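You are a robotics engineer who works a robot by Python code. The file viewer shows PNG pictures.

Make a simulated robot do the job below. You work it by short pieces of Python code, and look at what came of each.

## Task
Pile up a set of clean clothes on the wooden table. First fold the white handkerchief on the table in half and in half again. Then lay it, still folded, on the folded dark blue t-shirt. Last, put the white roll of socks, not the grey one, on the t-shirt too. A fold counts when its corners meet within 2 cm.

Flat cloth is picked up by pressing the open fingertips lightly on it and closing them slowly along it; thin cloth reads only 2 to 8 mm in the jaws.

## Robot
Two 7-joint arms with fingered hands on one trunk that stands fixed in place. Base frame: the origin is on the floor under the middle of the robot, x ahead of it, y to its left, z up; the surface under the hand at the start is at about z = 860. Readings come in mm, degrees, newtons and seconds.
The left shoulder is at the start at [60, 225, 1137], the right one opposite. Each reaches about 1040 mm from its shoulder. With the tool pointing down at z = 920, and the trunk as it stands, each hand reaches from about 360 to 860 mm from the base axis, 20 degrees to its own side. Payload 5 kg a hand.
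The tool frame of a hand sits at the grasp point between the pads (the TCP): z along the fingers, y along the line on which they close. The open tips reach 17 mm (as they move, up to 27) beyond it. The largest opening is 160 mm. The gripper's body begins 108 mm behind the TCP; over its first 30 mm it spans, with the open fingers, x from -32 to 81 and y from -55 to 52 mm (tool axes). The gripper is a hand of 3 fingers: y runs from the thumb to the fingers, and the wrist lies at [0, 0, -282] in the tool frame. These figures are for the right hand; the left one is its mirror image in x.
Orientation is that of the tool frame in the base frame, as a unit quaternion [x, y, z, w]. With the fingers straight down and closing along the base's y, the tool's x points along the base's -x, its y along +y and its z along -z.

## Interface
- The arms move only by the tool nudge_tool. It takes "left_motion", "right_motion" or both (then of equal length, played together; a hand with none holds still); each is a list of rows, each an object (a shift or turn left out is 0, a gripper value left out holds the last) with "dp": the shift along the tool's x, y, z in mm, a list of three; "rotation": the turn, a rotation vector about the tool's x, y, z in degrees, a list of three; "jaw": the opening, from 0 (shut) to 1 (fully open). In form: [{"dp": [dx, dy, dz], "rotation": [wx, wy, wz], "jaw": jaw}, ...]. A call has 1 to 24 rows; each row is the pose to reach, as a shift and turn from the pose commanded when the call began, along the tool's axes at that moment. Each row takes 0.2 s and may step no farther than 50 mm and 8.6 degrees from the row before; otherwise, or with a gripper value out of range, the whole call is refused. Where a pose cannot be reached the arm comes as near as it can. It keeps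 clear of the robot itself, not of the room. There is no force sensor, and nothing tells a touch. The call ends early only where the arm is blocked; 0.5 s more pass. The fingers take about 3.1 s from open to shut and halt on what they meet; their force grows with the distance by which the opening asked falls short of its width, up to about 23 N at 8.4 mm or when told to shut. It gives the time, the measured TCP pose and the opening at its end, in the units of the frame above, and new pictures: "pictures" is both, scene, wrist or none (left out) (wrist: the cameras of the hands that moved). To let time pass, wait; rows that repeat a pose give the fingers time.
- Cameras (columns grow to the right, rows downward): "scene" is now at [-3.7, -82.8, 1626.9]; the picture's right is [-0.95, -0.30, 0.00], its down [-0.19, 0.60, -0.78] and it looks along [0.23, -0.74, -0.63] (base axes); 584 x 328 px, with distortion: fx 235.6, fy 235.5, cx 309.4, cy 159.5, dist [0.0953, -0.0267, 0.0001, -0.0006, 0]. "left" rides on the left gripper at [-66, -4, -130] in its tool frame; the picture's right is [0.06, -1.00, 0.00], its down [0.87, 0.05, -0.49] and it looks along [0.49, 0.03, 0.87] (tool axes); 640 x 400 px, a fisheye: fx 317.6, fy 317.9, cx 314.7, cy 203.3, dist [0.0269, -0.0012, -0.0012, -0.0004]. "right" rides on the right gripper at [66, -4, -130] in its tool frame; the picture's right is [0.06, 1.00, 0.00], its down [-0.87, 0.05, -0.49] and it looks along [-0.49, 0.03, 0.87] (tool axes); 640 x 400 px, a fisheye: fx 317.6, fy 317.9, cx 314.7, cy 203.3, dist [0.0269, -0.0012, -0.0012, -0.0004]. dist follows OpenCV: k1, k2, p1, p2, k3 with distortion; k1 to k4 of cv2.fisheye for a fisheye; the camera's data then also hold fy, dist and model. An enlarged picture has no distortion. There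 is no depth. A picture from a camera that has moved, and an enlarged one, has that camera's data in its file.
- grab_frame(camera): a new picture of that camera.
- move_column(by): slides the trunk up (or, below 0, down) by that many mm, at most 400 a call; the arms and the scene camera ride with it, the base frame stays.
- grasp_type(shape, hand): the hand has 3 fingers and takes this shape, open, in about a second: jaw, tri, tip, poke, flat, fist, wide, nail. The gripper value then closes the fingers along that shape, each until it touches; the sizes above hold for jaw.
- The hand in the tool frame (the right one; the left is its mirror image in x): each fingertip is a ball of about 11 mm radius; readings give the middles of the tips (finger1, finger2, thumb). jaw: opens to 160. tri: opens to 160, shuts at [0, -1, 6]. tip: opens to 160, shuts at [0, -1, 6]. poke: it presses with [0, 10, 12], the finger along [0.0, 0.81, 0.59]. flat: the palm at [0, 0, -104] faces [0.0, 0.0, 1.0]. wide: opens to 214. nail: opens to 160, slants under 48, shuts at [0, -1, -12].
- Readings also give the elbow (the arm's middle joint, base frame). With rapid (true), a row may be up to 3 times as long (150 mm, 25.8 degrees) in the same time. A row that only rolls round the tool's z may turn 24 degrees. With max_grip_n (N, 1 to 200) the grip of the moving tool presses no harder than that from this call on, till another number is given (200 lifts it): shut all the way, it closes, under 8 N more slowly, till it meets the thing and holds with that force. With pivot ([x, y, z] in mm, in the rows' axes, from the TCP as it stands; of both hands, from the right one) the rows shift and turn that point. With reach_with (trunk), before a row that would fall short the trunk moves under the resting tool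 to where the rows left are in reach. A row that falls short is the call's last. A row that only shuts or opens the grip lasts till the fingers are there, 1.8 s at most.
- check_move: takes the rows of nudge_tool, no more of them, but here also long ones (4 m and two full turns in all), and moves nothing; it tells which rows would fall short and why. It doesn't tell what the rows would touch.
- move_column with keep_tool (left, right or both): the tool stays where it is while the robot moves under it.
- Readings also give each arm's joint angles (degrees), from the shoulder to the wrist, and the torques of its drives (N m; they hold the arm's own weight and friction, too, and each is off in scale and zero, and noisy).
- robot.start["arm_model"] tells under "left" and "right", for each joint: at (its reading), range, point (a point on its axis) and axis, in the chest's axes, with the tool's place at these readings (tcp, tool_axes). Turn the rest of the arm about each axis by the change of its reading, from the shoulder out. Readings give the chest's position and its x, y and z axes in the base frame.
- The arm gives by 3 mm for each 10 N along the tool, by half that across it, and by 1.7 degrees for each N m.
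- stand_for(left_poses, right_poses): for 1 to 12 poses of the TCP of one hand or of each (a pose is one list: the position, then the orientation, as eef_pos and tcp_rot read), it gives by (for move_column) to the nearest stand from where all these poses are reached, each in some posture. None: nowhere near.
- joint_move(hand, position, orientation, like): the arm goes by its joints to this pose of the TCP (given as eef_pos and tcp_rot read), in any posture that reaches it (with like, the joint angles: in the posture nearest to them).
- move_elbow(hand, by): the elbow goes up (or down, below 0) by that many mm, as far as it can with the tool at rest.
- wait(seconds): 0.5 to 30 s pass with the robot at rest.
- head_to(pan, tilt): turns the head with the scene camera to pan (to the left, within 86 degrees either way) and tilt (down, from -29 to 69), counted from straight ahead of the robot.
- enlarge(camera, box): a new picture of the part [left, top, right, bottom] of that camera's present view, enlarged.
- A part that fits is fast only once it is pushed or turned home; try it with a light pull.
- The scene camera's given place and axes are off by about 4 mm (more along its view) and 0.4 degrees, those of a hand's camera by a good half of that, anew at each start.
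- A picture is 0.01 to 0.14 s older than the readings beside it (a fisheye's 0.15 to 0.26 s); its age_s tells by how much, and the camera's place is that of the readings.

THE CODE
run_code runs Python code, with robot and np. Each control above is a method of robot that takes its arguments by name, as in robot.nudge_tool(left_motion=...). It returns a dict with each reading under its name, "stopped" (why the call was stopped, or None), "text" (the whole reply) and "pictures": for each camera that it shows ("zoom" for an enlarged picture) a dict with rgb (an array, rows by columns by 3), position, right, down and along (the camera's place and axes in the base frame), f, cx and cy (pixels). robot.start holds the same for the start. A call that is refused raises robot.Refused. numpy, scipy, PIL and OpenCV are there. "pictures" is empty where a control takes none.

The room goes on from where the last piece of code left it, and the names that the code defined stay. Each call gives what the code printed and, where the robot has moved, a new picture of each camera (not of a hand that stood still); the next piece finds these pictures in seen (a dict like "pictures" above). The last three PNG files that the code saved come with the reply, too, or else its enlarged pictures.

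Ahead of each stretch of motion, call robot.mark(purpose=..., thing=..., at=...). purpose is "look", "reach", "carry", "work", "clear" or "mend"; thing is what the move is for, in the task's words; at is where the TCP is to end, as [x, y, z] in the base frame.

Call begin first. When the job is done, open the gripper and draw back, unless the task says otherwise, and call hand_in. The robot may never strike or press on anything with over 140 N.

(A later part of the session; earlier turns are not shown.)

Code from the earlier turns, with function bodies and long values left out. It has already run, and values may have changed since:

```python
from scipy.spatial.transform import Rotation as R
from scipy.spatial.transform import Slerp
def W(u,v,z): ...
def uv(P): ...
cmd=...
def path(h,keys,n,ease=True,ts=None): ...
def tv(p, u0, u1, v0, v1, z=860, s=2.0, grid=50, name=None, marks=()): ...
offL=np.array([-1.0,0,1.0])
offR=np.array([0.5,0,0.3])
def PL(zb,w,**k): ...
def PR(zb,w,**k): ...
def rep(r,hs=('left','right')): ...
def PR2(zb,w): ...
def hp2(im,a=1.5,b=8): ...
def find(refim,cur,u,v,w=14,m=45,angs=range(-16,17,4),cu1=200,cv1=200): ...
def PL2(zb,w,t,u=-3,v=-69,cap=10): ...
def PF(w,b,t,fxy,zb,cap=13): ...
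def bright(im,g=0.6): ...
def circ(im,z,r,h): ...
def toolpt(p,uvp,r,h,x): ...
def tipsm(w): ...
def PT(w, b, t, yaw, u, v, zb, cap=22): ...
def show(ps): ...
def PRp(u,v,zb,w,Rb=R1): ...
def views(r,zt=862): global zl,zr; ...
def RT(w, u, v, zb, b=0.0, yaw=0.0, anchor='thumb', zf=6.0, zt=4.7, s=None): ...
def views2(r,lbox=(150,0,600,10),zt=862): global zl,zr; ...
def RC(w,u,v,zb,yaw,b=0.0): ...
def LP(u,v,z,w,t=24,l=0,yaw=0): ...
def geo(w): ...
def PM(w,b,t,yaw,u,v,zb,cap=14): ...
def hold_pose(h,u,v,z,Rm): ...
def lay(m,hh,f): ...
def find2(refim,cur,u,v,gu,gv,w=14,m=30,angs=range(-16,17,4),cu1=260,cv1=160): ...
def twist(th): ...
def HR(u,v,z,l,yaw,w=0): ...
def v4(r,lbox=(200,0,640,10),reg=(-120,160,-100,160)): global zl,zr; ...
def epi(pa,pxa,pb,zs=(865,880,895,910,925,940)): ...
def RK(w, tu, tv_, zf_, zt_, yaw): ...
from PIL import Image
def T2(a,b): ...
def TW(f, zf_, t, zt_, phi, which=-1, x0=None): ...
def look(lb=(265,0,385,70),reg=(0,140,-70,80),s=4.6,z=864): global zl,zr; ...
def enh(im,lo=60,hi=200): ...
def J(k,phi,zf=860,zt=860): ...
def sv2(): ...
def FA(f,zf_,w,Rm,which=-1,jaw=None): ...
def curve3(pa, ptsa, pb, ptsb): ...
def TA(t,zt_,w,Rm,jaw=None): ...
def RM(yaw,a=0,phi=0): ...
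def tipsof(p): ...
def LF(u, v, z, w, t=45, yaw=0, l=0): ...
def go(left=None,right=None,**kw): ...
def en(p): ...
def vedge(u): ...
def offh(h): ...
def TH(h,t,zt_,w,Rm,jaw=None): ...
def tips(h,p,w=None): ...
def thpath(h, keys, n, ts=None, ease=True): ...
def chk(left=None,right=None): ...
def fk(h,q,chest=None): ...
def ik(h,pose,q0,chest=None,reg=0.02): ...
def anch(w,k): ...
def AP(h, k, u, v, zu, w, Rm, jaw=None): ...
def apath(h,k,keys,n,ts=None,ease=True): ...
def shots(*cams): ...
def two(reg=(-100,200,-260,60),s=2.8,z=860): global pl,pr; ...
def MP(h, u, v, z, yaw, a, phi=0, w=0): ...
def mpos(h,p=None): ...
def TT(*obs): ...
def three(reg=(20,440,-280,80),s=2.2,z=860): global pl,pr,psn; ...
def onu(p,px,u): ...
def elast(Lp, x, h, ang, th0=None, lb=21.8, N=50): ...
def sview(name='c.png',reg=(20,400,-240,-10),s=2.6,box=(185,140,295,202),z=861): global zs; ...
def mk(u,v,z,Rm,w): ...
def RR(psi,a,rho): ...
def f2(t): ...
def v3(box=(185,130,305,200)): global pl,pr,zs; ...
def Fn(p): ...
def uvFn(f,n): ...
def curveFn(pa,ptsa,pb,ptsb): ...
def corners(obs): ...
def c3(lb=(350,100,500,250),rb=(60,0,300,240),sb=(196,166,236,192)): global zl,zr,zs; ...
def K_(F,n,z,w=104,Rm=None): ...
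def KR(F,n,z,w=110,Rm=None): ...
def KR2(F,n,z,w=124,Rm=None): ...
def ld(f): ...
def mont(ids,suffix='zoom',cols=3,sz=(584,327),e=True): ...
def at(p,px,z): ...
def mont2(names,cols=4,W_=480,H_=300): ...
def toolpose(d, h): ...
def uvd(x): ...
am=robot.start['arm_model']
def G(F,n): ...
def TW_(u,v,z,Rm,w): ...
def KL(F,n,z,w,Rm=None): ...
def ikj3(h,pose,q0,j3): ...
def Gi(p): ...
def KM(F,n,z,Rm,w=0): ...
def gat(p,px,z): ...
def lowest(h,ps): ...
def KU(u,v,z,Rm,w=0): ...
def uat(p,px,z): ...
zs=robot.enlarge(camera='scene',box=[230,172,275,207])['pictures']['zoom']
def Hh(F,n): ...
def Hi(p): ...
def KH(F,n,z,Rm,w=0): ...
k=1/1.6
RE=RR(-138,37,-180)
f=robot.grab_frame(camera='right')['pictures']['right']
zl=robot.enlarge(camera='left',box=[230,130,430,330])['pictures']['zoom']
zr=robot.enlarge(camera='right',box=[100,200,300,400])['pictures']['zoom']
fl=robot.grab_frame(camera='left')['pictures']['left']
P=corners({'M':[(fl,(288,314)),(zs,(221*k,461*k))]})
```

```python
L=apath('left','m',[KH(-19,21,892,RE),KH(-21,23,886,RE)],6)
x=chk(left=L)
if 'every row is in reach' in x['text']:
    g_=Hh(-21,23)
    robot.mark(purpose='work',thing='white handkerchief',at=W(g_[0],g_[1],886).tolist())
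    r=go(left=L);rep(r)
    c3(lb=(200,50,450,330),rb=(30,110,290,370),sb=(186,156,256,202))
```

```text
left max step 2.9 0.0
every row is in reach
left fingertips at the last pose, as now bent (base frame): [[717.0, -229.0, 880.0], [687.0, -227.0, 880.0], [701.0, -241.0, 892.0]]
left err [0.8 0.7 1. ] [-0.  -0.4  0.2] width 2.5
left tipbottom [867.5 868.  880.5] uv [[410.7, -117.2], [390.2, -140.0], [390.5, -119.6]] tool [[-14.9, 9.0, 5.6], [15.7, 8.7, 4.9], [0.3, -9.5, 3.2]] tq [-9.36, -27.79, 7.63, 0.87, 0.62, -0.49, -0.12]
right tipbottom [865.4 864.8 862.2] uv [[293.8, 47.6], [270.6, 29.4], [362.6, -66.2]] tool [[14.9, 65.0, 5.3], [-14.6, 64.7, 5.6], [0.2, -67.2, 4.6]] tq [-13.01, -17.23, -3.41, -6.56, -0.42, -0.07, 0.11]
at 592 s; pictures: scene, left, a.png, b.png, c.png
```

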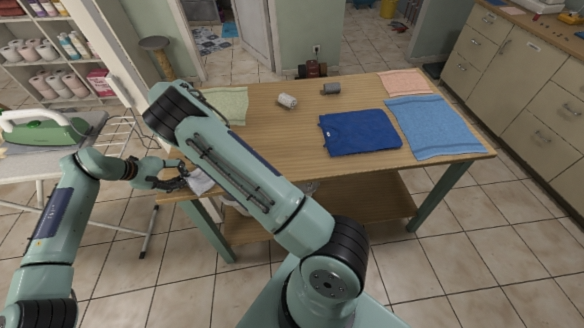

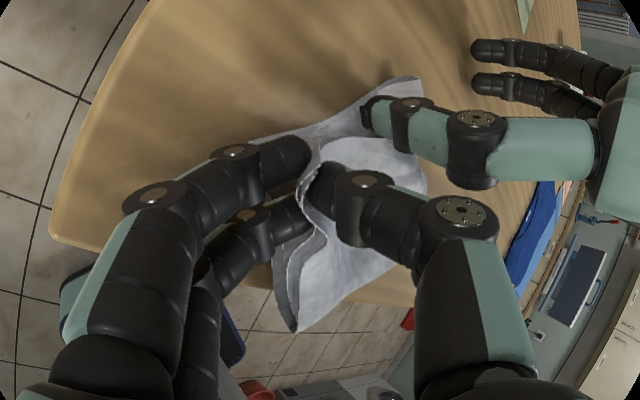

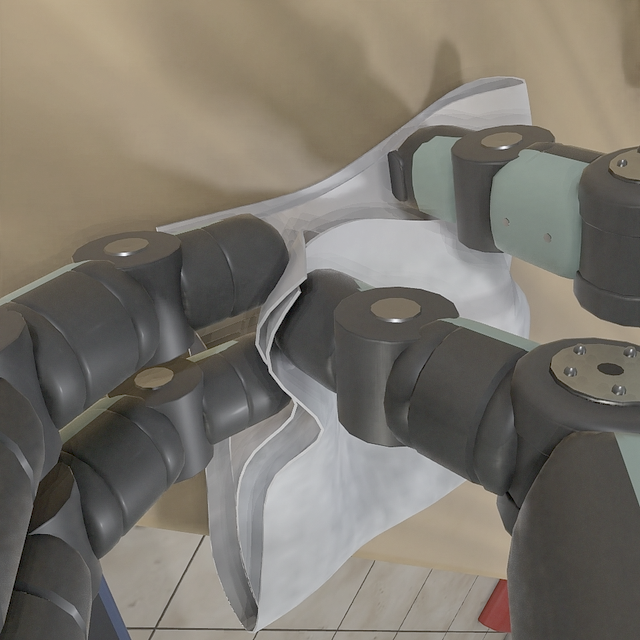

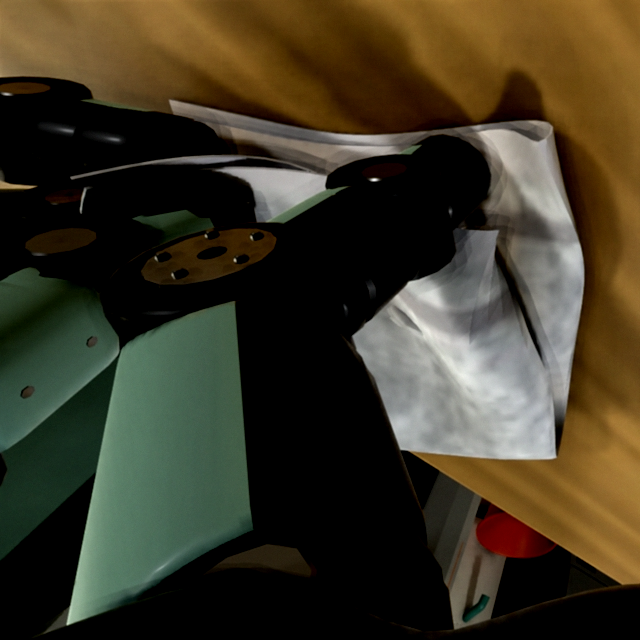

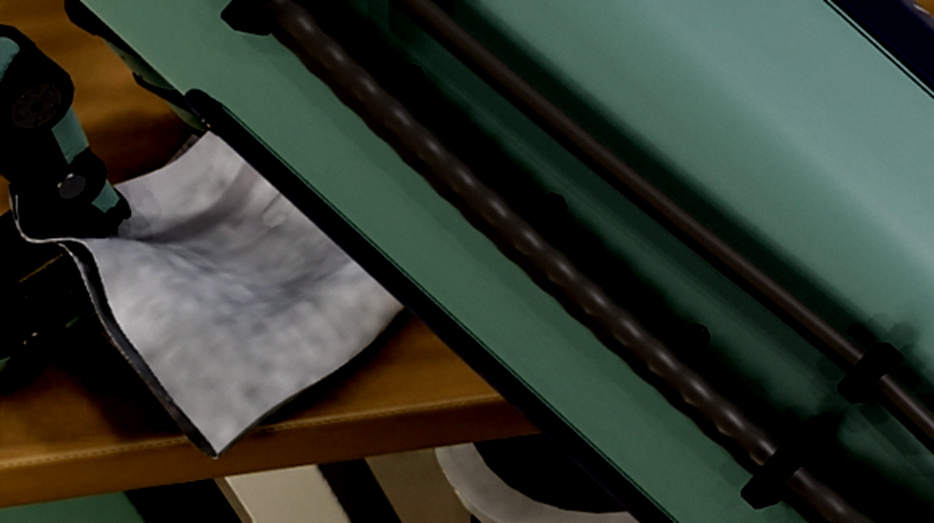

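```python
for nm,px in {'Et':(497,231),'Eb':(551,124),'K':(556,459),'C':(169,100)}.items(): print(nm,[Hi(uat(zr,px,z)) for z in (864,870,880,890)])
P=corners({'M':[(zl,(254,631)),(zs,(216*k,457*k))],'C':[(zl,(156,228)),(zr,(169,100))],'Eb':[(zl,(525,80)),(zr,(551,124))],'t1':[(zl,(304,230)),(zr,(71,177))],'t2':[(zl,(308,278)),(zr,(85,188))],'t3':[(zl,(308,278)),(zr,(71,177))]})
for n_,p in P.items(): print(n_,Hi(p),p)
```

```text
Et [array([-27.6,  97.4]), array([-23.9,  99.3]), array([-17.7, 102.5]), array([-11.5, 105.8])]
Eb [array([ 12.2, 115.7]), array([ 14.2, 116.8]), array([ 17.7, 118.8]), array([ 21.2, 120.7])]
K [array([-147.9,  117.5]), array([-139.1,  118.6]), array([-124.7,  120.4]), array([-110.3,  122.3])]
C [array([7. , 6.2]), array([ 9.3, 11.9]), array([13.1, 21.3]), array([16.9, 30.9])]
M ([339.5, -215.9], 876.7, [1.1, 1.1]) [-48.1, -189.1]
C ([426.5, -122.6], 862.4, [1.5, 1.5]) [66.1, -132.4]
Eb ([357.8, -32.0], 876.2, [3.9, 3.9]) [33.7, -23.4]
t1 ([417.7, -112.9], 903.7, [2.8, 2.8]) [61.3, -120.2]
t2 ([413.3, -118.3], 902.5, [0.3, 0.3]) [55.3, -123.7]
t3 ([415.6, -117.9], 903.6, [1.4, 1.4]) [57.6, -124.1]
{'MC': (127.6, 128.4), 'MEb': (184.8, 184.8), 'Mt1': (129.3, 132.1), 'Mt2': (122.4, 125.1), 'Mt3': (124.1, 127.0), 'CEb': (113.7, 114.5), 'Ct1': (13.1, 43.3), 'Ct2': (13.9, 42.4), 'Ct3': (11.9, 42.9), 'Ebt1': (100.7, 104.4), 'Ebt2': (102.6, 105.9), 'Ebt3': (103.5, 107.1), 't1t2': (7.0, 7.1), 't1t3': (5.4, 5.4), 't2t3': (2.3, 2.6)}
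M [-122.1   -9.1] [ 339.5 -215.9  876.7]
C [4.7 4.2] [ 426.5 -122.6  862.4]
Eb [ 12.3 117.7] [357.8 -32.  876.2]
t1 [ 4.5 17.3] [ 417.7 -112.9  903.7]
t2 [-2.4 16.1] [ 413.3 -118.3  902.5]
t3 [-0.4 14.9] [ 415.6 -117.9  903.6]
at 592 s; pictures: none, as the robot has not moved
```

```python
c=cmd['left'];pf=c[0]+offh('left')+c[1].apply(anch(0,'f'));print(uv(pf),pf[2]-11,Hi(np.ravel(uv(pf))))
u0,v0=np.ravel(uv(pf));z0=pf[2]-11
dd=Hh(-2.5,-1.5)-Hh(0,0)
L=apath('left','f',[(u0+dd[0],v0+dd[1],z0+0.5,40,RE)],7,ease=False)
L+= [L[-1]]*2
sv=list(cmd['left']);cmd['left']=list(L[-1])
dg=Hh(0.68,-0.73)-Hh(0,0)
u1,v1=u0+dd[0],v0+dd[1]
L2=apath('left','f',[(u1+25*dg[0],v1+25*dg[1],z0+1,44,RE),(u1+50*dg[0],v1+50*dg[1],z0+1,46,RE),(u1+68*dg[0],v1+68*dg[1],z0+14,48,RE)],14)
cmd['left']=sv
x=chk(left=L+L2)
if 'every row is in reach' in x['text']:
    robot.mark(purpose='clear',thing='white handkerchief',at=(L2[-1][0]+offL).tolist())
    r=go(left=L+L2);rep(r)
    c3(lb=(280,90,500,320),rb=(30,110,290,370),sb=(186,156,256,202))
```

```text
[ 399.5 -129.6] 868.5853704040724 [-20.2  16.7]
left max step 4.3 0.0
left max step 6.5 0.0
every row is in reach
left fingertips at the last pose, as now bent (base frame): [[757.0, -196.0, 911.0], [727.0, -193.0, 911.0], [741.0, -207.0, 923.0]]
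left err [-0.   1.7  1.4] [-0.  -0.5  0.3] width 46.1
left tipbottom [882.8 882.3 925.8] uv [[476.6, -128.1], [456.7, -150.2], [426.2, -103.2]] tool [[-14.5, 33.6, 7.2], [15.2, 33.8, 7.3], [0.5, -35.5, 5.2]] tq [-9.68, -30.15, 5.65, 0.15, 0.71, -0.1, -0.17]
right tipbottom [865.6 865.1 863.1] uv [[293.8, 47.7], [270.6, 29.5], [362.3, -66.3]] tool [[14.9, 65.0, 5.3], [-14.6, 64.7, 5.6], [-0.1, -67.2, 4.2]] tq [-12.51, -17.13, -2.96, -6.46, -0.3, -0.02, 0.12]
at 597 s; pictures: scene, left, a.png, b.png, c.png
```

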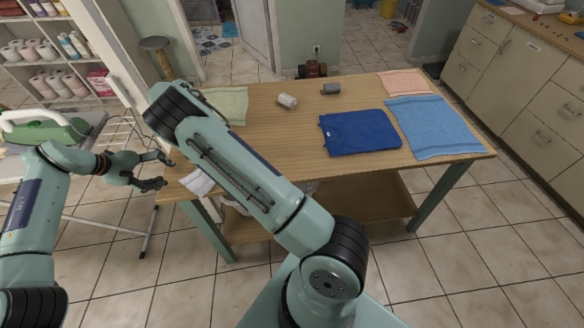

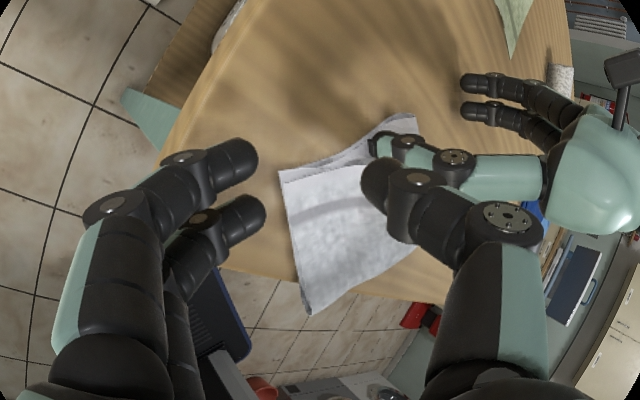

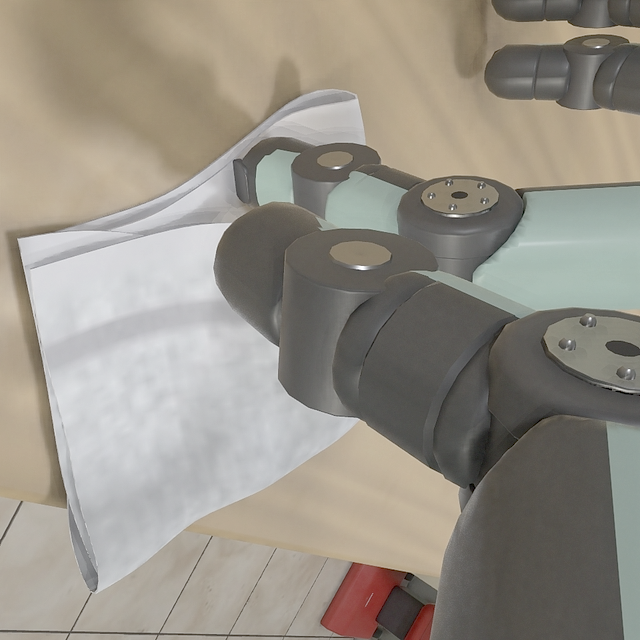

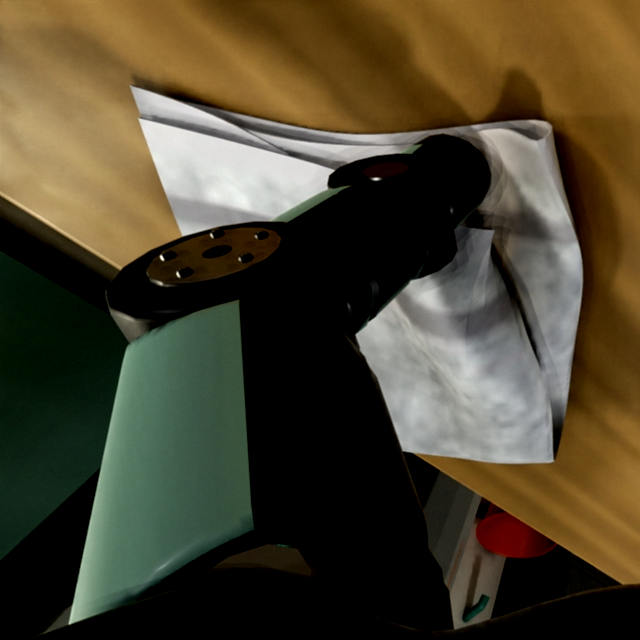

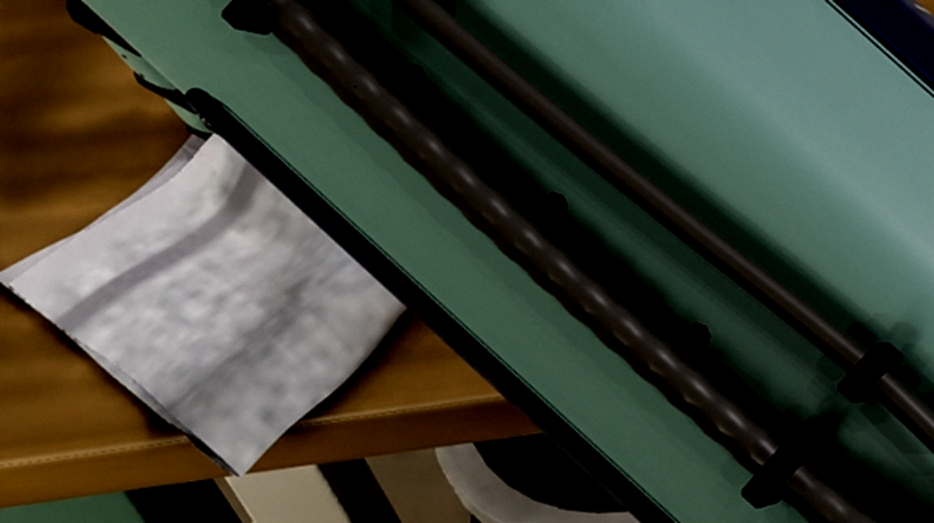

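```python
P=corners({'A':[(zl,(18,238)),(zr,(131,86))],'D':[(zl,(29,268)),(zr,(138,118))],'M':[(zl,(94,592)),(zs,(242*k,475*k))]})
for n_,p in P.items(): print(n_,Hi(p),p)
for nm,px in {'Et':(494,230),'Eb':(551,124),'K':(553,462)}.items(): print(nm,[Hi(uat(zr,px,z)) for z in (864,870,880,890)])
zl=robot.enlarge(camera='left',box=[265,140,345,220])['pictures']['zoom'];Image.fromarray(en(zl)['rgb']).save('a.png')
zr=robot.enlarge(camera='right',box=[70,120,170,220])['pictures']['zoom'];Image.fromarray(enh(zr['rgb'])).save('b.png')
f=robot.grab_frame(camera='right')['pictures']['right']
im=tv(f,200,470,-230,10,z=866,s=3,name='c.png',marks=[(427.4,-128.4),(426.6,-121.5)])
```

```text
A ([434.9, -125.3], 864.2, [0.6, 0.6]) [73.1, -137.8]
D ([428.1, -131.0], 866.0, [0.5, 0.5]) [64.7, -140.8]
M ([334.8, -220.7], 868.9, [1.0, 1.0]) [-54.2, -191.9]
{'AD': (8.9, 9.1), 'AM': (138.3, 138.4), 'DM': (129.4, 129.5)}
A [ 9.3 -3.3] [ 434.9 -125.3  864.2]
D [ 0.4 -3.2] [ 428.1 -131.   866. ]
M [-128.8   -9.6] [ 334.8 -220.7  868.9]
Et [array([-27.6,  96.5]), array([-23.9,  98.4]), array([-17.7, 101.7]), array([-11.6, 104.9])]
Eb [array([ 12. , 115.7]), array([ 14.1, 116.8]), array([ 17.6, 118.8]), array([ 21. , 120.8])]
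K [array([-150.7,  116.1]), array([-142. ,  117.3]), array([-127.3,  119.2]), array([-112.7,  121.2])]
at 597 s; pictures: a.png, b.png, c.png
```

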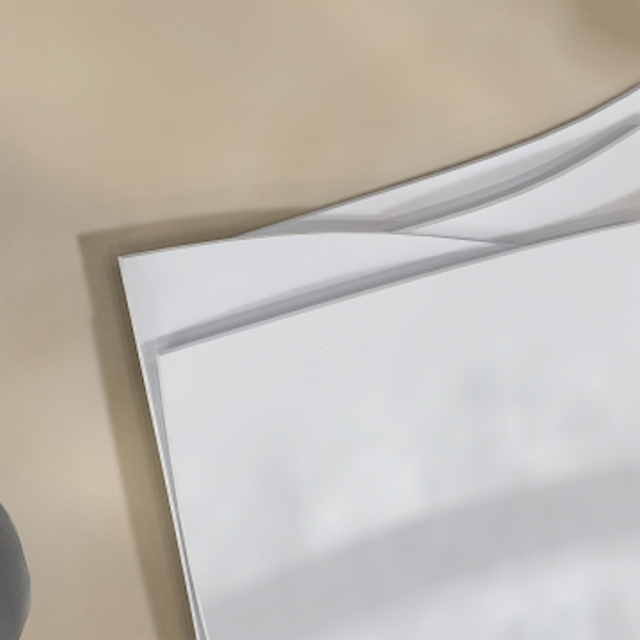

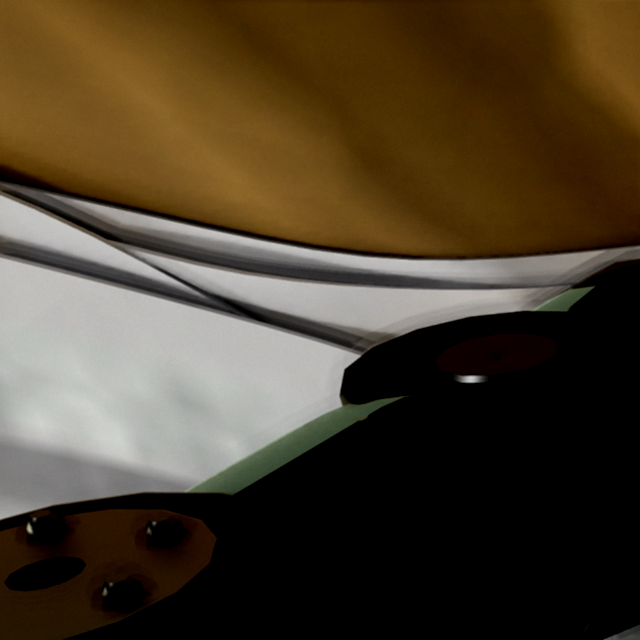

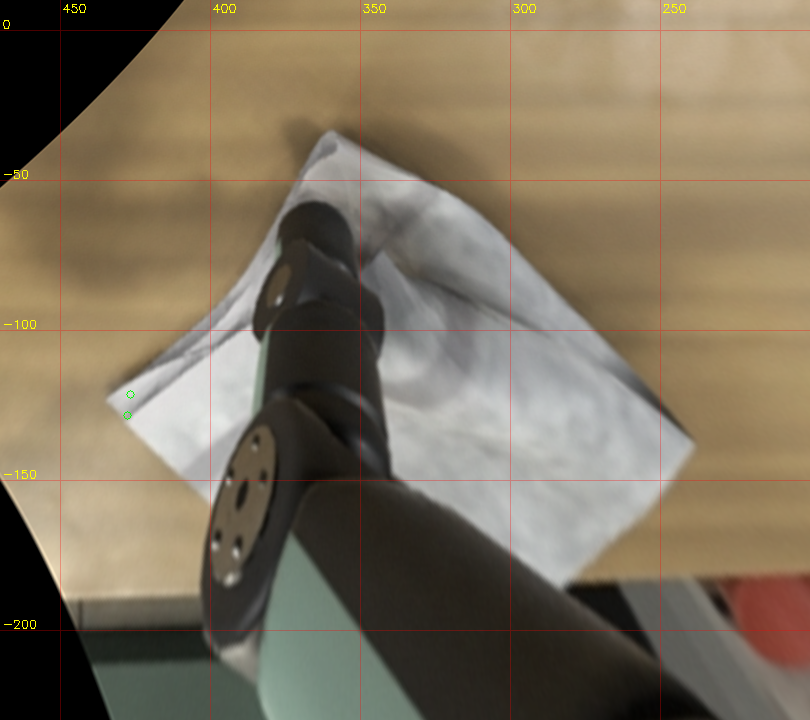

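```python
Ra=RM(-128,-2,0)
c=cmd['left'];print(uv(c[0]+offL),c[0])
ul,vl=np.ravel(uv(c[0]+offL))
L=path('left',[TW_(ul+25,vl-18,935,RE,70),TW_(ul+70,vl-45,955,RE,100)],14)
g0=Hh(-5,92);g1=Hh(-28,-5)
Rr=apath('right','t',[(g0[0]+1,g0[1]+1,885,110,Ra),(Hh(-12,65)[0],Hh(-12,65)[1],915,112,Ra),(g1[0],g1[1],925,116,Ra)],14,ts=[0,0.3,0.6,1])
x=chk(left=L,right=Rr)
print(uv(tips('left',L[-1])),uv(tips('right',Rr[-1])))
for i in range(14):
    print(round(min(np.linalg.norm(a-b) for a in tips('left',L[i]) for b in tips('right',Rr[i]))),end=' ')
```

```text
[ 448.1 -123.3] [ 741.7251084  -200.13470471  918.21039197]
left max step 8.5 0.0
right max step 14.0 0.0
every row is in reach
left fingertips at the last pose, as now bent (base frame): [[779.0, -96.0, 930.0], [749.0, -94.0, 930.0], [759.0, -149.0, 973.0]]
right fingertips at the last pose, as now bent (base frame): [[718.0, -338.0, 940.0], [689.0, -341.0, 940.0], [691.0, -208.0, 936.0]]
[[ 296.4 -252.6]
 [ 326.3 -255.1]
 [ 303.  -350.3]] [[ 266.2 -523. ]
 [ 236.3 -525.7]
 [ 239.  -387. ]]
101 102 104 106 109 107 103 100 98 95 93 91 90 90
at 597 s; pictures: scene
```

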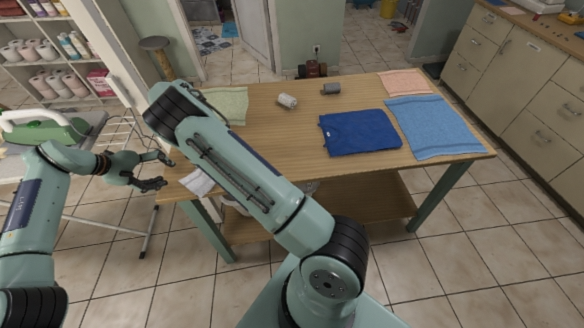

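```python
robot.mark(purpose='clear',thing='white handkerchief',at=(Rr[-1][0]+offR).tolist())
r=go(left=L,right=Rr);rep(r)
c3(lb=(220,100,440,320),rb=(180,130,440,390),sb=(166,156,236,202))
f=robot.grab_frame(camera='right')['pictures']['right']
im=tv(f,200,470,-240,0,z=866,s=3,name='c.png',marks=[(427.4,-128.4),(426.6,-121.5)])
```

```text
left err [-1.9  0.5  1.3] [-0.2 -0.1  0.2] width 98.0
right err [-0.7  0.3 -0.8] [-0.2 -0.5  0.4] width 115.7
left tipbottom [902.3 901.4 977.7] uv [[560.4, -187.7], [540.2, -209.8], [479.4, -134.4]] tool [[-14.9, 60.4, 6.9], [15.0, 60.8, 7.6], [-0.1, -61.5, 4.8]] tq [-9.97, -30.17, 6.31, 0.49, 0.79, -0.12, -0.12]
right tipbottom [926.6 926.7 923.9] uv [[335.0, -34.6], [311.1, -52.8], [407.2, -153.2]] tool [[15.2, 68.1, 7.1], [-14.8, 68.3, 6.8], [0.2, -69.9, 4.4]] tq [-10.64, -16.65, -3.9, -7.95, -0.4, 0.25, 0.08]
at 600 s; pictures: scene, right, left, a.png, b.png, c.png
```

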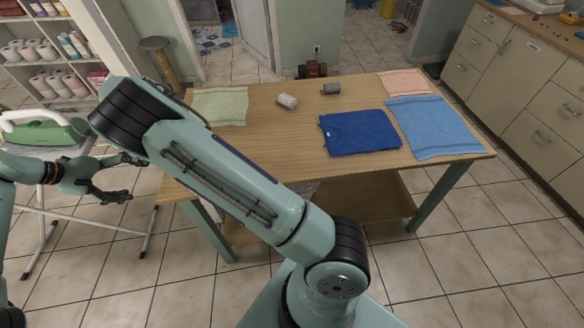

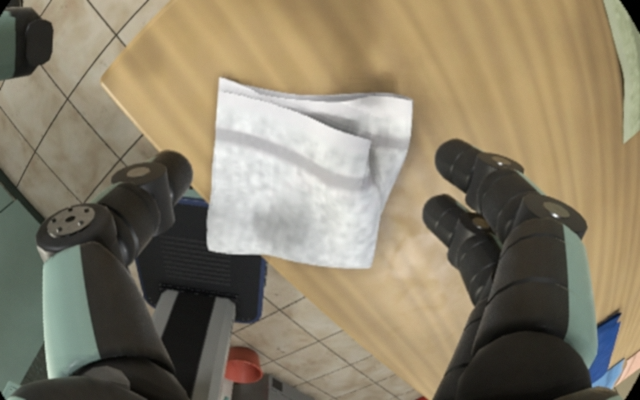

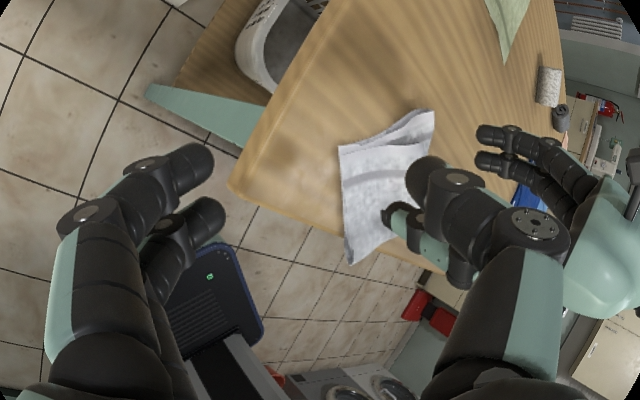

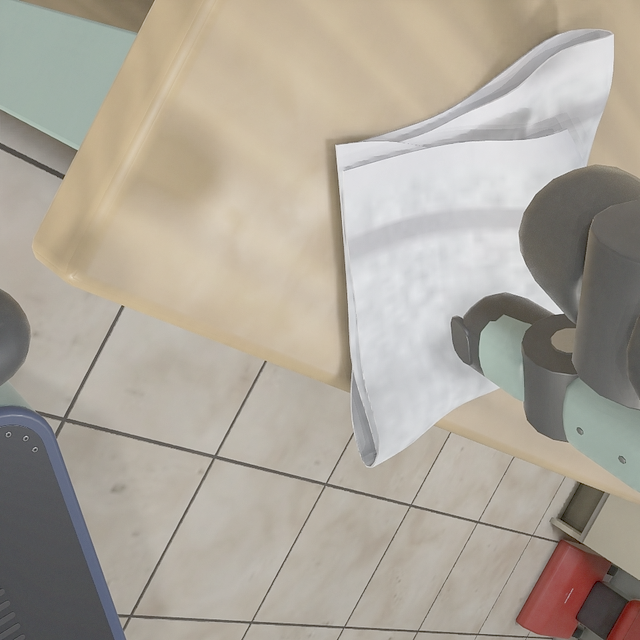

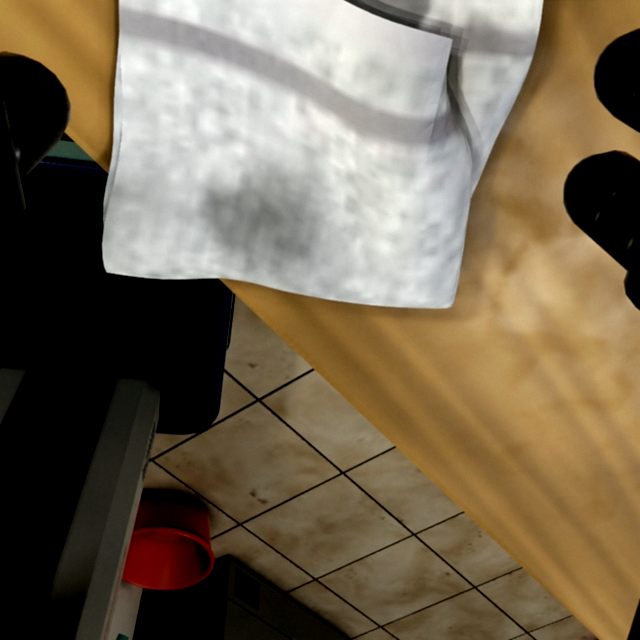

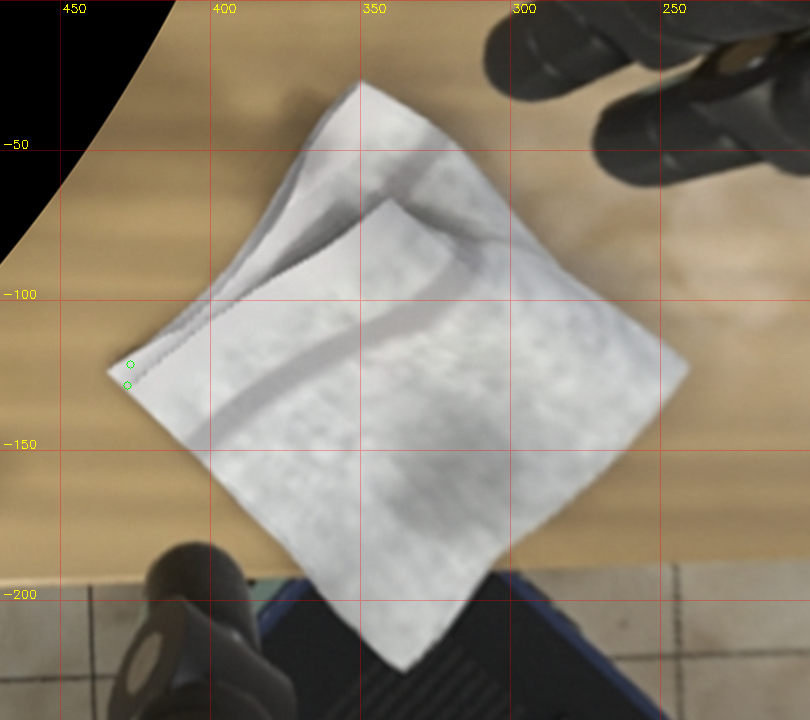

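```python
zl=robot.enlarge(camera='left',box=[355,95,445,185])['pictures']['zoom'];Image.fromarray(enh(zl['rgb'])).save('a.png')
zr=robot.enlarge(camera='right',box=[280,70,430,220])['pictures']['zoom'];Image.fromarray(enh(zr['rgb'])).save('b.png')
zr2=robot.enlarge(camera='right',box=[190,60,430,300])['pictures']['zoom'];Image.fromarray(enh(zr2['rgb'])).save('c.png')
```

```text
at 600 s; pictures: a.png, b.png, c.png
```

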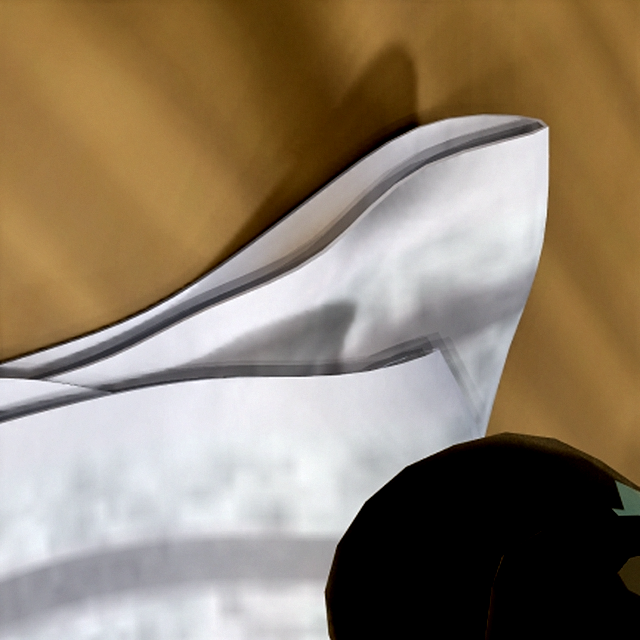

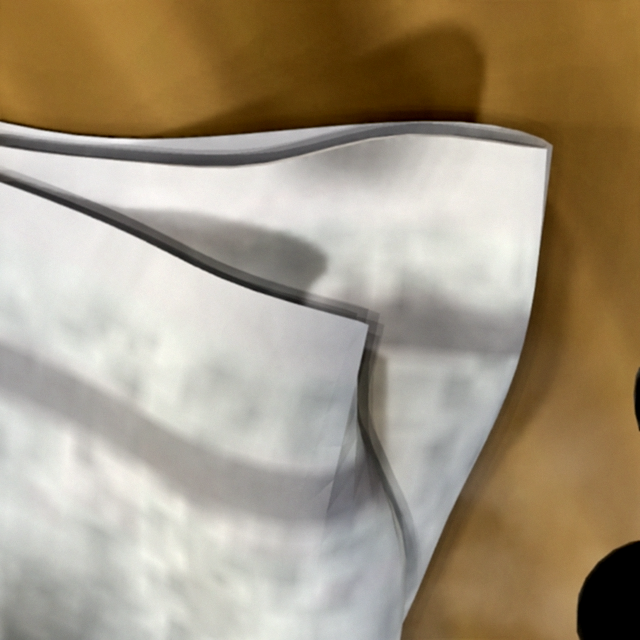

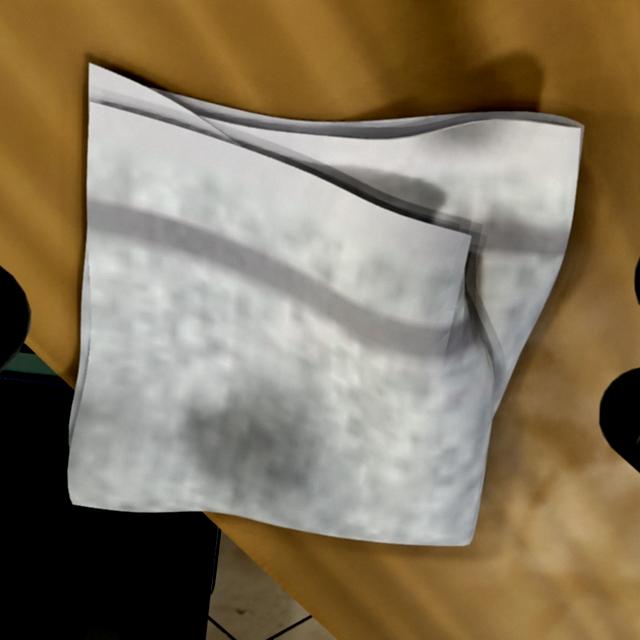

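```python
P=corners({'Et':[(zl,(437,347)),(zr,(368,323))],'Eb':[(zl,(548,126)),(zr,(551,147))]})
for n_,p in P.items(): print(n_,Hi(p),p)
for nm,px in {'K':(472,545),'M':(73,505),'A':(89,63),'D':(89,100)}.items(): print(nm,[Hi(uat(zr2,px,z)) for z in (864,870,880)])
```

```text
Et ([343.1, -66.4], 875.3, [0.8, 0.8]) [7.9, -50.4]
Eb ([353.0, -30.3], 879.7, [1.3, 1.3]) [29.8, -20.1]
{'EtEb': (37.4, 37.7)}
Et [-21.3 101.4] [343.1 -66.4 875.3]
Eb [  9.8 122.1] [353.  -30.3 879.7]
K [array([-137.9,  129.4]), array([-132.9,  127.2]), array([-124.4,  123.3])]
M [array([-132.6,  -11.9]), array([-127.8,  -10.1]), array([-119.7,   -7.2])]
A [array([ 9.4, -2. ]), array([10.2, -0.4]), array([11.6,  2. ])]
D [array([ 0.4, -2.2]), array([ 1.5, -0.7]), array([3.4, 1.7])]
at 600 s; pictures: none, as the robot has not moved
```

```python
def dv(t): t=np.radians(t);return np.array([np.cos(t),np.sin(t)])
# table edge from the right camera
for px in [(190,187),(268,262),(420,398),(104,84),(150,140)]: print(px,uat(f,px,860))
RP=RR(-110,42,0)
Mt=np.array([335.,-221.])
th=np.array([337.,-209.5])   # thumb centre at the pinch
k1=(385,-240,905,104,Slerp([0,1],R.concatenate([cmd['right'][1],RP]))([0.6])[0])
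k2=(358,-264,845,88,RP)
k3=(349,-245,826,84,RP)
A1=apath('right','t',[k1,k2,k3],16)
x=chk(right=A1)
print([np.round(lowest('right',p),0) for p in A1])
print(tips('right',A1[-1]))
```

```text
(190, 187) [ 385.8 -197.9]
(268, 262) [ 293.2 -193. ]
(420, 398) [ -67.6 -187.6]
(104, 84) [ 489.8 -197.3]
(150, 140) [ 433.4 -197.1]
right max step 15.5 4.1
every row is in reach
right fingertips at the last pose, as now bent (base frame): [[634.0, -257.0, 916.0], [606.0, -269.0, 916.0], [579.0, -168.0, 825.0]]
Traceback (most recent call last):
  File "code326", line 13, in <module>
    print([np.round(lowest('right',p),0) for p in A1])
           ~~~~~~~~^^^^^^^^^^^^^^^^^^^^^
ValueError: setting an array element with a sequence. The requested array has an inhomogeneous shape after 1 dimensions. The detected shape was (3,) + inhomogeneous part.
at 600 s; pictures: scene
```

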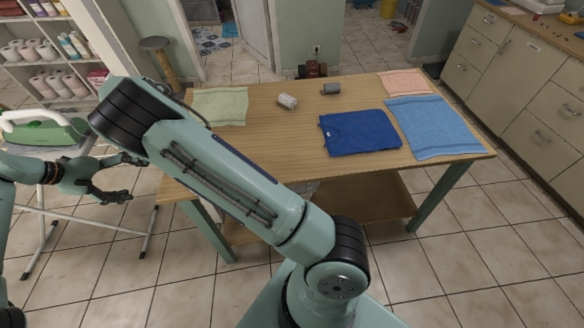

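```python
for p in A1: print(np.round(tips('right',p),0).tolist())
```

```text
[[335.0, -42.0, 933.0], [311.0, -60.0, 933.0], [407.0, -160.0, 925.0]]
[[336.0, -53.0, 938.0], [312.0, -71.0, 937.0], [405.0, -171.0, 924.0]]
[[338.0, -66.0, 943.0], [313.0, -83.0, 942.0], [403.0, -184.0, 923.0]]
[[339.0, -80.0, 948.0], [314.0, -96.0, 947.0], [400.0, -197.0, 921.0]]
[[341.0, -94.0, 952.0], [315.0, -110.0, 951.0], [397.0, -210.0, 918.0]]
[[342.0, -109.0, 956.0], [316.0, -124.0, 955.0], [393.0, -222.0, 914.0]]
[[344.0, -122.0, 958.0], [317.0, -137.0, 957.0], [389.0, -233.0, 909.0]]
[[345.0, -134.0, 960.0], [318.0, -148.0, 959.0], [384.0, -241.0, 904.0]]
[[345.0, -146.0, 955.0], [318.0, -159.0, 955.0], [379.0, -248.0, 895.0]]
[[345.0, -158.0, 946.0], [318.0, -170.0, 946.0], [373.0, -255.0, 882.0]]
[[344.0, -169.0, 935.0], [317.0, -180.0, 934.0], [367.0, -260.0, 867.0]]
[[344.0, -177.0, 925.0], [316.0, -188.0, 924.0], [362.0, -263.0, 854.0]]
[[343.0, -182.0, 916.0], [315.0, -192.0, 916.0], [358.0, -264.0, 844.0]]
[[340.0, -178.0, 908.0], [312.0, -188.0, 908.0], [354.0, -259.0, 836.0]]
[[338.0, -171.0, 901.0], [309.0, -182.0, 901.0], [351.0, -252.0, 830.0]]
[[336.0, -165.0, 896.0], [307.0, -176.0, 896.0], [349.0, -245.0, 826.0]]
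at 600 s; pictures: none, as the robot has not moved
```

```python
def swing(P0,th0,dth,pull,yaw0,tilt0,tilt1,z0,z1,n=24,Lq=105):
    t=np.linspace(0,1,401);sm=lambda x:(lambda y:y*y*(3-2*y))(np.clip(x,0,1))
    g=0.3*np.clip((t-0.08)/0.92,0,1)+0.7*sm((t-0.08)/0.92);hh=sm(t/0.75)
    th=th0-dth*g;Q=np.array(P0)+Lq*dv(th0)-np.cumsum(np.r_[0,np.diff(hh)][:,None]*pull*dv(th).T,0)
    Pp=Q-Lq*dv(th).T;z=z0+(z1-z0)*sm(t/0.35)
    out=[]
    for i in np.round(np.arange(1,n+1)/n*400).astype(int):
        out.append(AP('right','m',Pp[i,0],Pp[i,1],z[i]-11,0,RR(-(yaw0-dth*g[i]),tilt0+(tilt1-tilt0)*g[i],0)))
    return out,Q[-1],Pp[-1]
S,Qe,Pe=swing((334,-201),86,65,42,110,42,40,870,883)
print(Qe,Pe)
q=np.array(r['right_joint angles'] if 'right_joint angles' in r else None);print(q,am['right']['range'])
for p in A1[::4]+[A1[-1]]+S[::3]+[S[-1]]:
    q,e=ik('right',(p[0]+offR,p[1]),q);print(q.round(0),round(e,1),tips('right',p)[2],np.ravel(uv(fk('right',q)[2][3])).round(),fk('right',q)[2][3][2].round())
```

```text
[ 325.37106169 -133.88445898] [ 227.3451169  -171.51309368]
[-28.4  59.3 -56.3  77.    9.   69.2  43.4] [[-129.0, 129.0], [-84.0, 118.0], [-147.0, 147.0], [2.0, 147.0], [-164.0, 164.0], [-164.0, 164.0], [-172.0, 172.0]]
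[-31.  59. -57.  79.   9.  68.  45.] 0.0 [ 406.6 -160.1  924.8] [ 226. -408.] 1375.0
[-46.  62. -63.  92.   8.  56.  52.] 0.0 [ 396.7 -210.   917.8] [ 248. -498.] 1393.0
[-60.  71. -68. 103.   9.  44.  60.] 0.0 [ 379.1 -248.4  894.9] [ 273. -604.] 1367.0
[-68.  84. -68. 109.  12.  34.  68.] 0.0 [ 357.5 -263.9  844. ] [ 294. -682.] 1296.0
[-65.  85. -67. 109.  13.  30.  68.] 0.0 [ 349. -245.  826.] [ 303. -664.] 1286.0
[-64.  85. -67. 109.  13.  30.  68.] 0.0 [ 336.8 -208.4  854.4] [ 305. -657.] 1285.0
[-65.  83. -66. 112.  14.  25.  67.] 0.0 [ 330.5 -212.9  860. ] [ 299. -661.] 1299.0
[-66.  78. -64. 120.  14.  13.  65.] 0.0 [ 314.1 -219.2  866. ] [ 285. -658.] 1330.0
[-64.  72. -61. 130.  12.  -5.  64.] 0.0 [ 291.4 -222.7  867. ] [ 270. -637.] 1364.0
[-60.  66. -60. 138.   8. -24.  63.] 0.0 [ 266.6 -219.9  867. ] [ 257. -595.] 1390.0
[-52.  61. -61. 144.   1. -41.  60.] 0.0 [ 245.  -209.8  867.1] [ 245. -538.] 1404.0
[-45.  59. -65. 144. -11. -52.  60.] 3.4 [ 231.5 -194.9  867.1] [ 236. -491.] 1405.0
[-39.  57. -66. 143. -18. -59.  57.] 0.0 [ 224.3 -182.1  867.2] [ 223. -453.] 1405.0
[-37.  57. -67. 143. -21. -61.  56.] 0.0 [ 222.1 -177.2  867.2] [ 218. -441.] 1405.0
at 600 s; pictures: none, as the robot has not moved
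```

```python
S,Qe,Pe=swing((334,-201),86,63,42,116,42,35,870,883)
print(Qe,Pe)
RP=RR(-116,42,0)
k1=(388,-240,905,104,Slerp([0,1],R.concatenate([cmd['right'][1],RP]))([0.6])[0])
k2=(362,-260,848,88,RP)
k3=(350,-238,826,84,RP)
A1=apath('right','t',[k1,k2,k3],16)
q=np.array(r['right_joint angles'])
for p in A1[::4]+[A1[-1]]+S[::3]+[S[-1]]:
    q,e=ik('right',(p[0]+offR,p[1]),q);print(q.round(0),round(e,1),tips('right',p)[2])
x=chk(right=A1)
if 'every row is in reach' in x['text']:
    robot.mark(purpose='reach',thing='white handkerchief',at=(A1[-1][0]+offR).tolist())
    r=go(right=A1);rep(r)
    c3(lb=(300,100,480,300),rb=(150,40,470,360),sb=(166,156,236,202))
```

```text
[ 325.72769872 -134.10702743] [ 229.07468911 -175.13379593]
right max step 15.3 4.0
[-31.  59. -57.  79.   9.  68.  45.] 0.0 [ 407.  -160.4  924.8]
[-46.  62. -64.  91.   8.  58.  53.] 0.0 [ 398.7 -211.3  917.8]
[-60.  73. -69. 100.   8.  49.  62.] 0.0 [ 381.9 -247.9  893.9]
[-66.  85. -69. 105.  10.  41.  70.] 0.0 [ 359.6 -258.8  843.4]
[-63.  86. -68. 105.  11.  38.  70.] 0.0 [ 350. -238.  826.]
[-63.  87. -68. 104.  11.  38.  70.] 0.0 [ 337.5 -208.   854.4]
[-64.  85. -67. 108.  12.  33.  69.] 0.0 [ 331.4 -212.6  860. ]
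[-65.  79. -65. 116.  13.  21.  67.] 0.0 [ 315.6 -219.2  866.1]
[-64.  72. -62. 126.  12.   5.  65.] 0.0 [ 293.5 -223.3  867.2]
[-60.  65. -60. 134.   8. -13.  63.] 0.0 [ 269.2 -221.4  867.4]
[-54.  59. -60. 140.   0. -27.  60.] 0.0 [ 247.9 -212.4  867.6]
[-47.  54. -61. 142.  -9. -36.  56.] 0.0 [ 234.3 -198.5  867.7]
[-41.  51. -61. 141. -17. -40.  53.] 0.0 [ 226.8 -186.5  867.8]
[-39.  50. -61. 141. -21. -41.  52.] 0.0 [ 224.4 -181.8  867.9]
every row is in reach
right fingertips at the last pose, as now bent (base frame): [[631.0, -266.0, 916.0], [602.0, -275.0, 916.0], [586.0, -171.0, 825.0]]
right err [-1.   2.  -0.7] [-0.1 -0.   0.4] width 85.0
left tipbottom [902.5 901.6 977.9] uv [[560.6, -187.9], [540.4, -210.0], [479.6, -134.6]] tool [[-14.9, 60.4, 6.9], [15.0, 60.8, 7.6], [-0.1, -61.5, 4.8]] tq [-10.07, -29.95, 6.06, -0.23, 0.79, -0.13, -0.21]
right tipbottom [895.4 895.4 823.1] uv [[328.9, -162.8], [301.7, -175.1], [350.6, -241.8]] tool [[14.9, 53.0, 5.6], [-15.0, 53.5, 6.0], [0.3, -55.3, 5.1]] tq [-9.38, -15.54, -9.98, -2.0, -1.09, -0.28, 0.05]
at 603 s; pictures: scene, right, a.png, b.png, c.png
```

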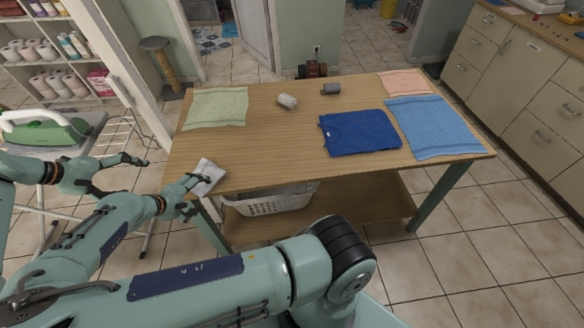

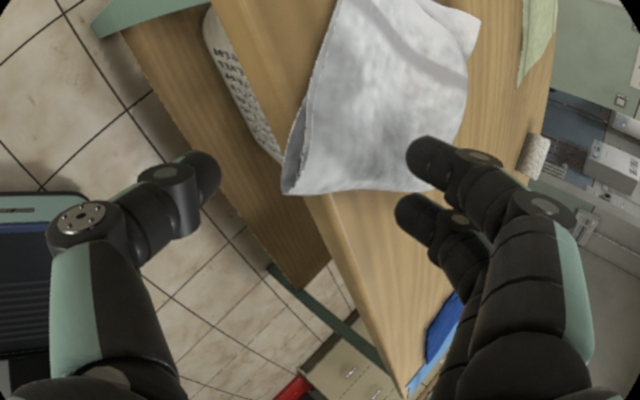

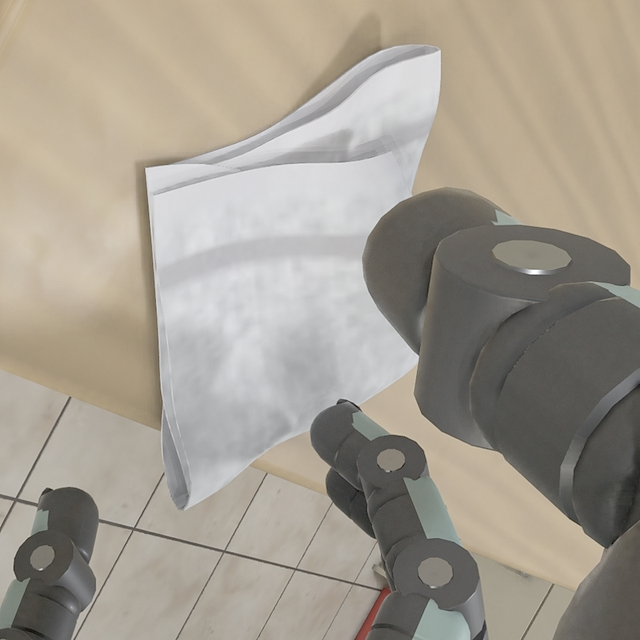

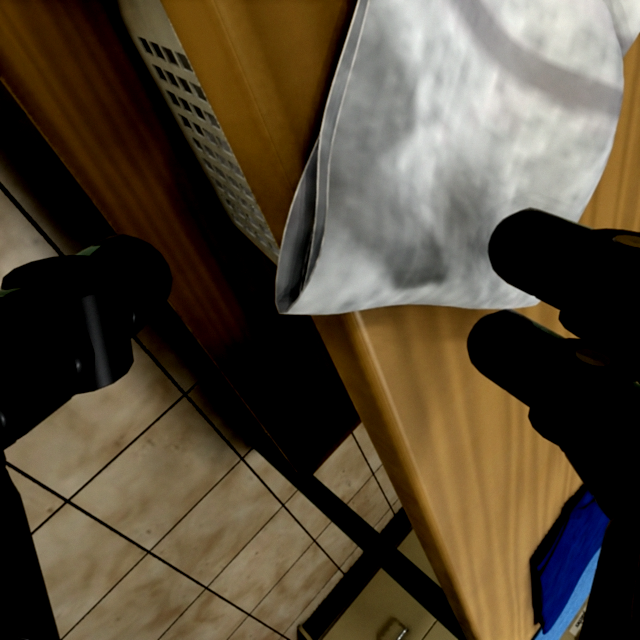

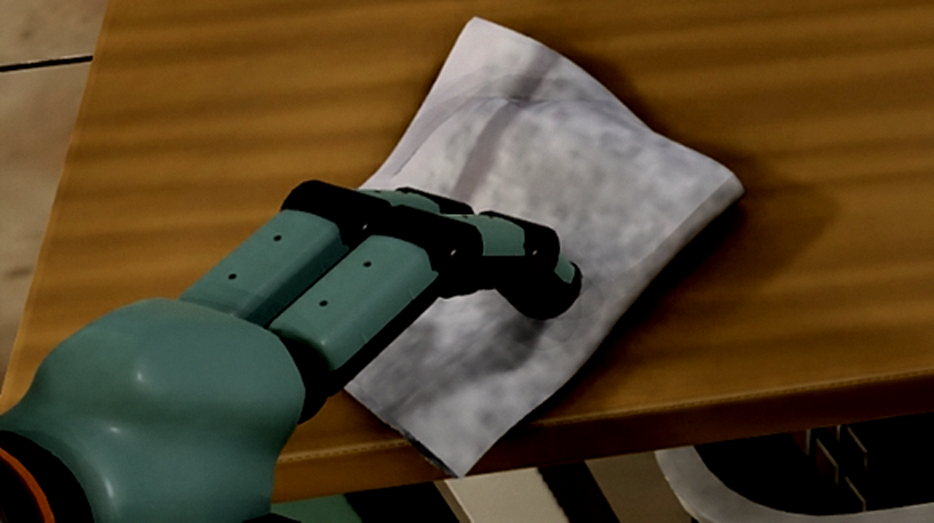

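```python
P=corners({'M':[(zl,(183,508)),(zr,(283,313)),(zs,(461*k,477*k))],'M2':[(zl,(183,508)),(zr,(283,313))]})
for px in [(355,315),(410,450),(470,590),(240,60)]: print(px,uat(zr,px,860),uat(zr,px,858))
for px in [(70,395),(255,467),(400,520)]: print(px,uat(zl,px,860),uat(zl,px,830))
print(offR,offL)
```

```text
M ([335.8, -217.9], 867.9, [1.2, 1.4, 0.6]) [-52.3, -189.6]
M2 ([339.6, -218.1], 871.1, [0.6, 0.6]) [-48.8, -191.2]
{'MM2': (3.8, 5.0)}
(355, 315) [ 306.9 -190.4] [ 304.6 -189.1]
(410, 450) [ 207.2 -185.6] [ 203.  -184.2]
(470, 590) [ -46.1 -170.9] [ -54.8 -169.2]
(240, 60) [ 395.9 -197.2] [ 395.2 -196.1]
(70, 395) [ 409.6 -197.9] [ 378.4 -201.8]
(255, 467) [ 291.3 -194.1] [ 242.6 -197.4]
(400, 520) [ 140.8 -187.5] [  69.8 -189.9]
[0.5 0.  0.3] [-1.  0.  1.]
at 603 s; pictures: none, as the robot has not moved
```

```python
A2=apath('right','t',[(343,-215,828,76,RP),(340,-208.5,838,54,RP),(340,-207,848,28,RP)],11,ts=[0,0.35,0.68,1])
for p in A2: print(np.round(tips('right',p),0).tolist())
x=chk(right=A2)
if 'every row is in reach' in x['text']:
    robot.mark(purpose='reach',thing='white handkerchief',at=(A2[-1][0]+offR).tolist())
    r=go(right=A2,max_grip_n=12);rep(r)
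    c3(lb=(300,180,420,300),rb=(220,80,420,280),sb=(176,166,236,202))
```

```text
right max step 6.0 0.0
[[327.0, -155.0, 896.0], [300.0, -168.0, 896.0], [349.0, -233.0, 826.0]]
[[326.0, -150.0, 895.0], [299.0, -163.0, 895.0], [347.0, -227.0, 826.0]]
[[324.0, -145.0, 894.0], [298.0, -158.0, 894.0], [345.0, -220.0, 827.0]]
[[324.0, -143.0, 893.0], [297.0, -156.0, 893.0], [343.0, -216.0, 828.0]]
[[324.0, -143.0, 892.0], [297.0, -156.0, 892.0], [342.0, -212.0, 830.0]]
[[326.0, -146.0, 890.0], [299.0, -159.0, 890.0], [341.0, -210.0, 834.0]]
[[328.0, -150.0, 888.0], [301.0, -163.0, 888.0], [340.0, -209.0, 838.0]]
[[331.0, -155.0, 886.0], [304.0, -168.0, 886.0], [340.0, -208.0, 841.0]]
[[333.0, -160.0, 883.0], [306.0, -173.0, 883.0], [340.0, -207.0, 844.0]]
[[336.0, -166.0, 879.0], [309.0, -179.0, 879.0], [340.0, -207.0, 846.0]]
[[338.0, -170.0, 876.0], [312.0, -184.0, 876.0], [340.0, -207.0, 848.0]]
every row is in reach
right fingertips at the last pose, as now bent (base frame): [[635.0, -263.0, 908.0], [606.0, -272.0, 907.0], [596.0, -190.0, 836.0]]
right err [-0.8  1.2  0.1] [-0.1 -0.   0.4] width 32.4
left tipbottom [902.5 901.6 977.9] uv [[560.6, -187.9], [540.4, -210.0], [479.6, -134.6]] tool [[-14.9, 60.4, 6.9], [15.0, 60.8, 7.6], [-0.1, -61.5, 4.8]] tq [-9.06, -29.69, 6.09, 0.37, 0.7, -0.11, -0.07]
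right tipbottom [878.1 878.5 844.4] uv [[336.6, -168.9], [310.5, -181.7], [340.6, -212.0]] tool [[14.7, 26.0, 6.0], [-14.4, 26.1, 5.6], [-0.3, -26.7, 3.8]] tq [-8.3, -14.85, -9.08, -2.5, -1.2, -0.22, 0.07]
at 606 s; pictures: scene, right, a.png, b.png, c.png
```

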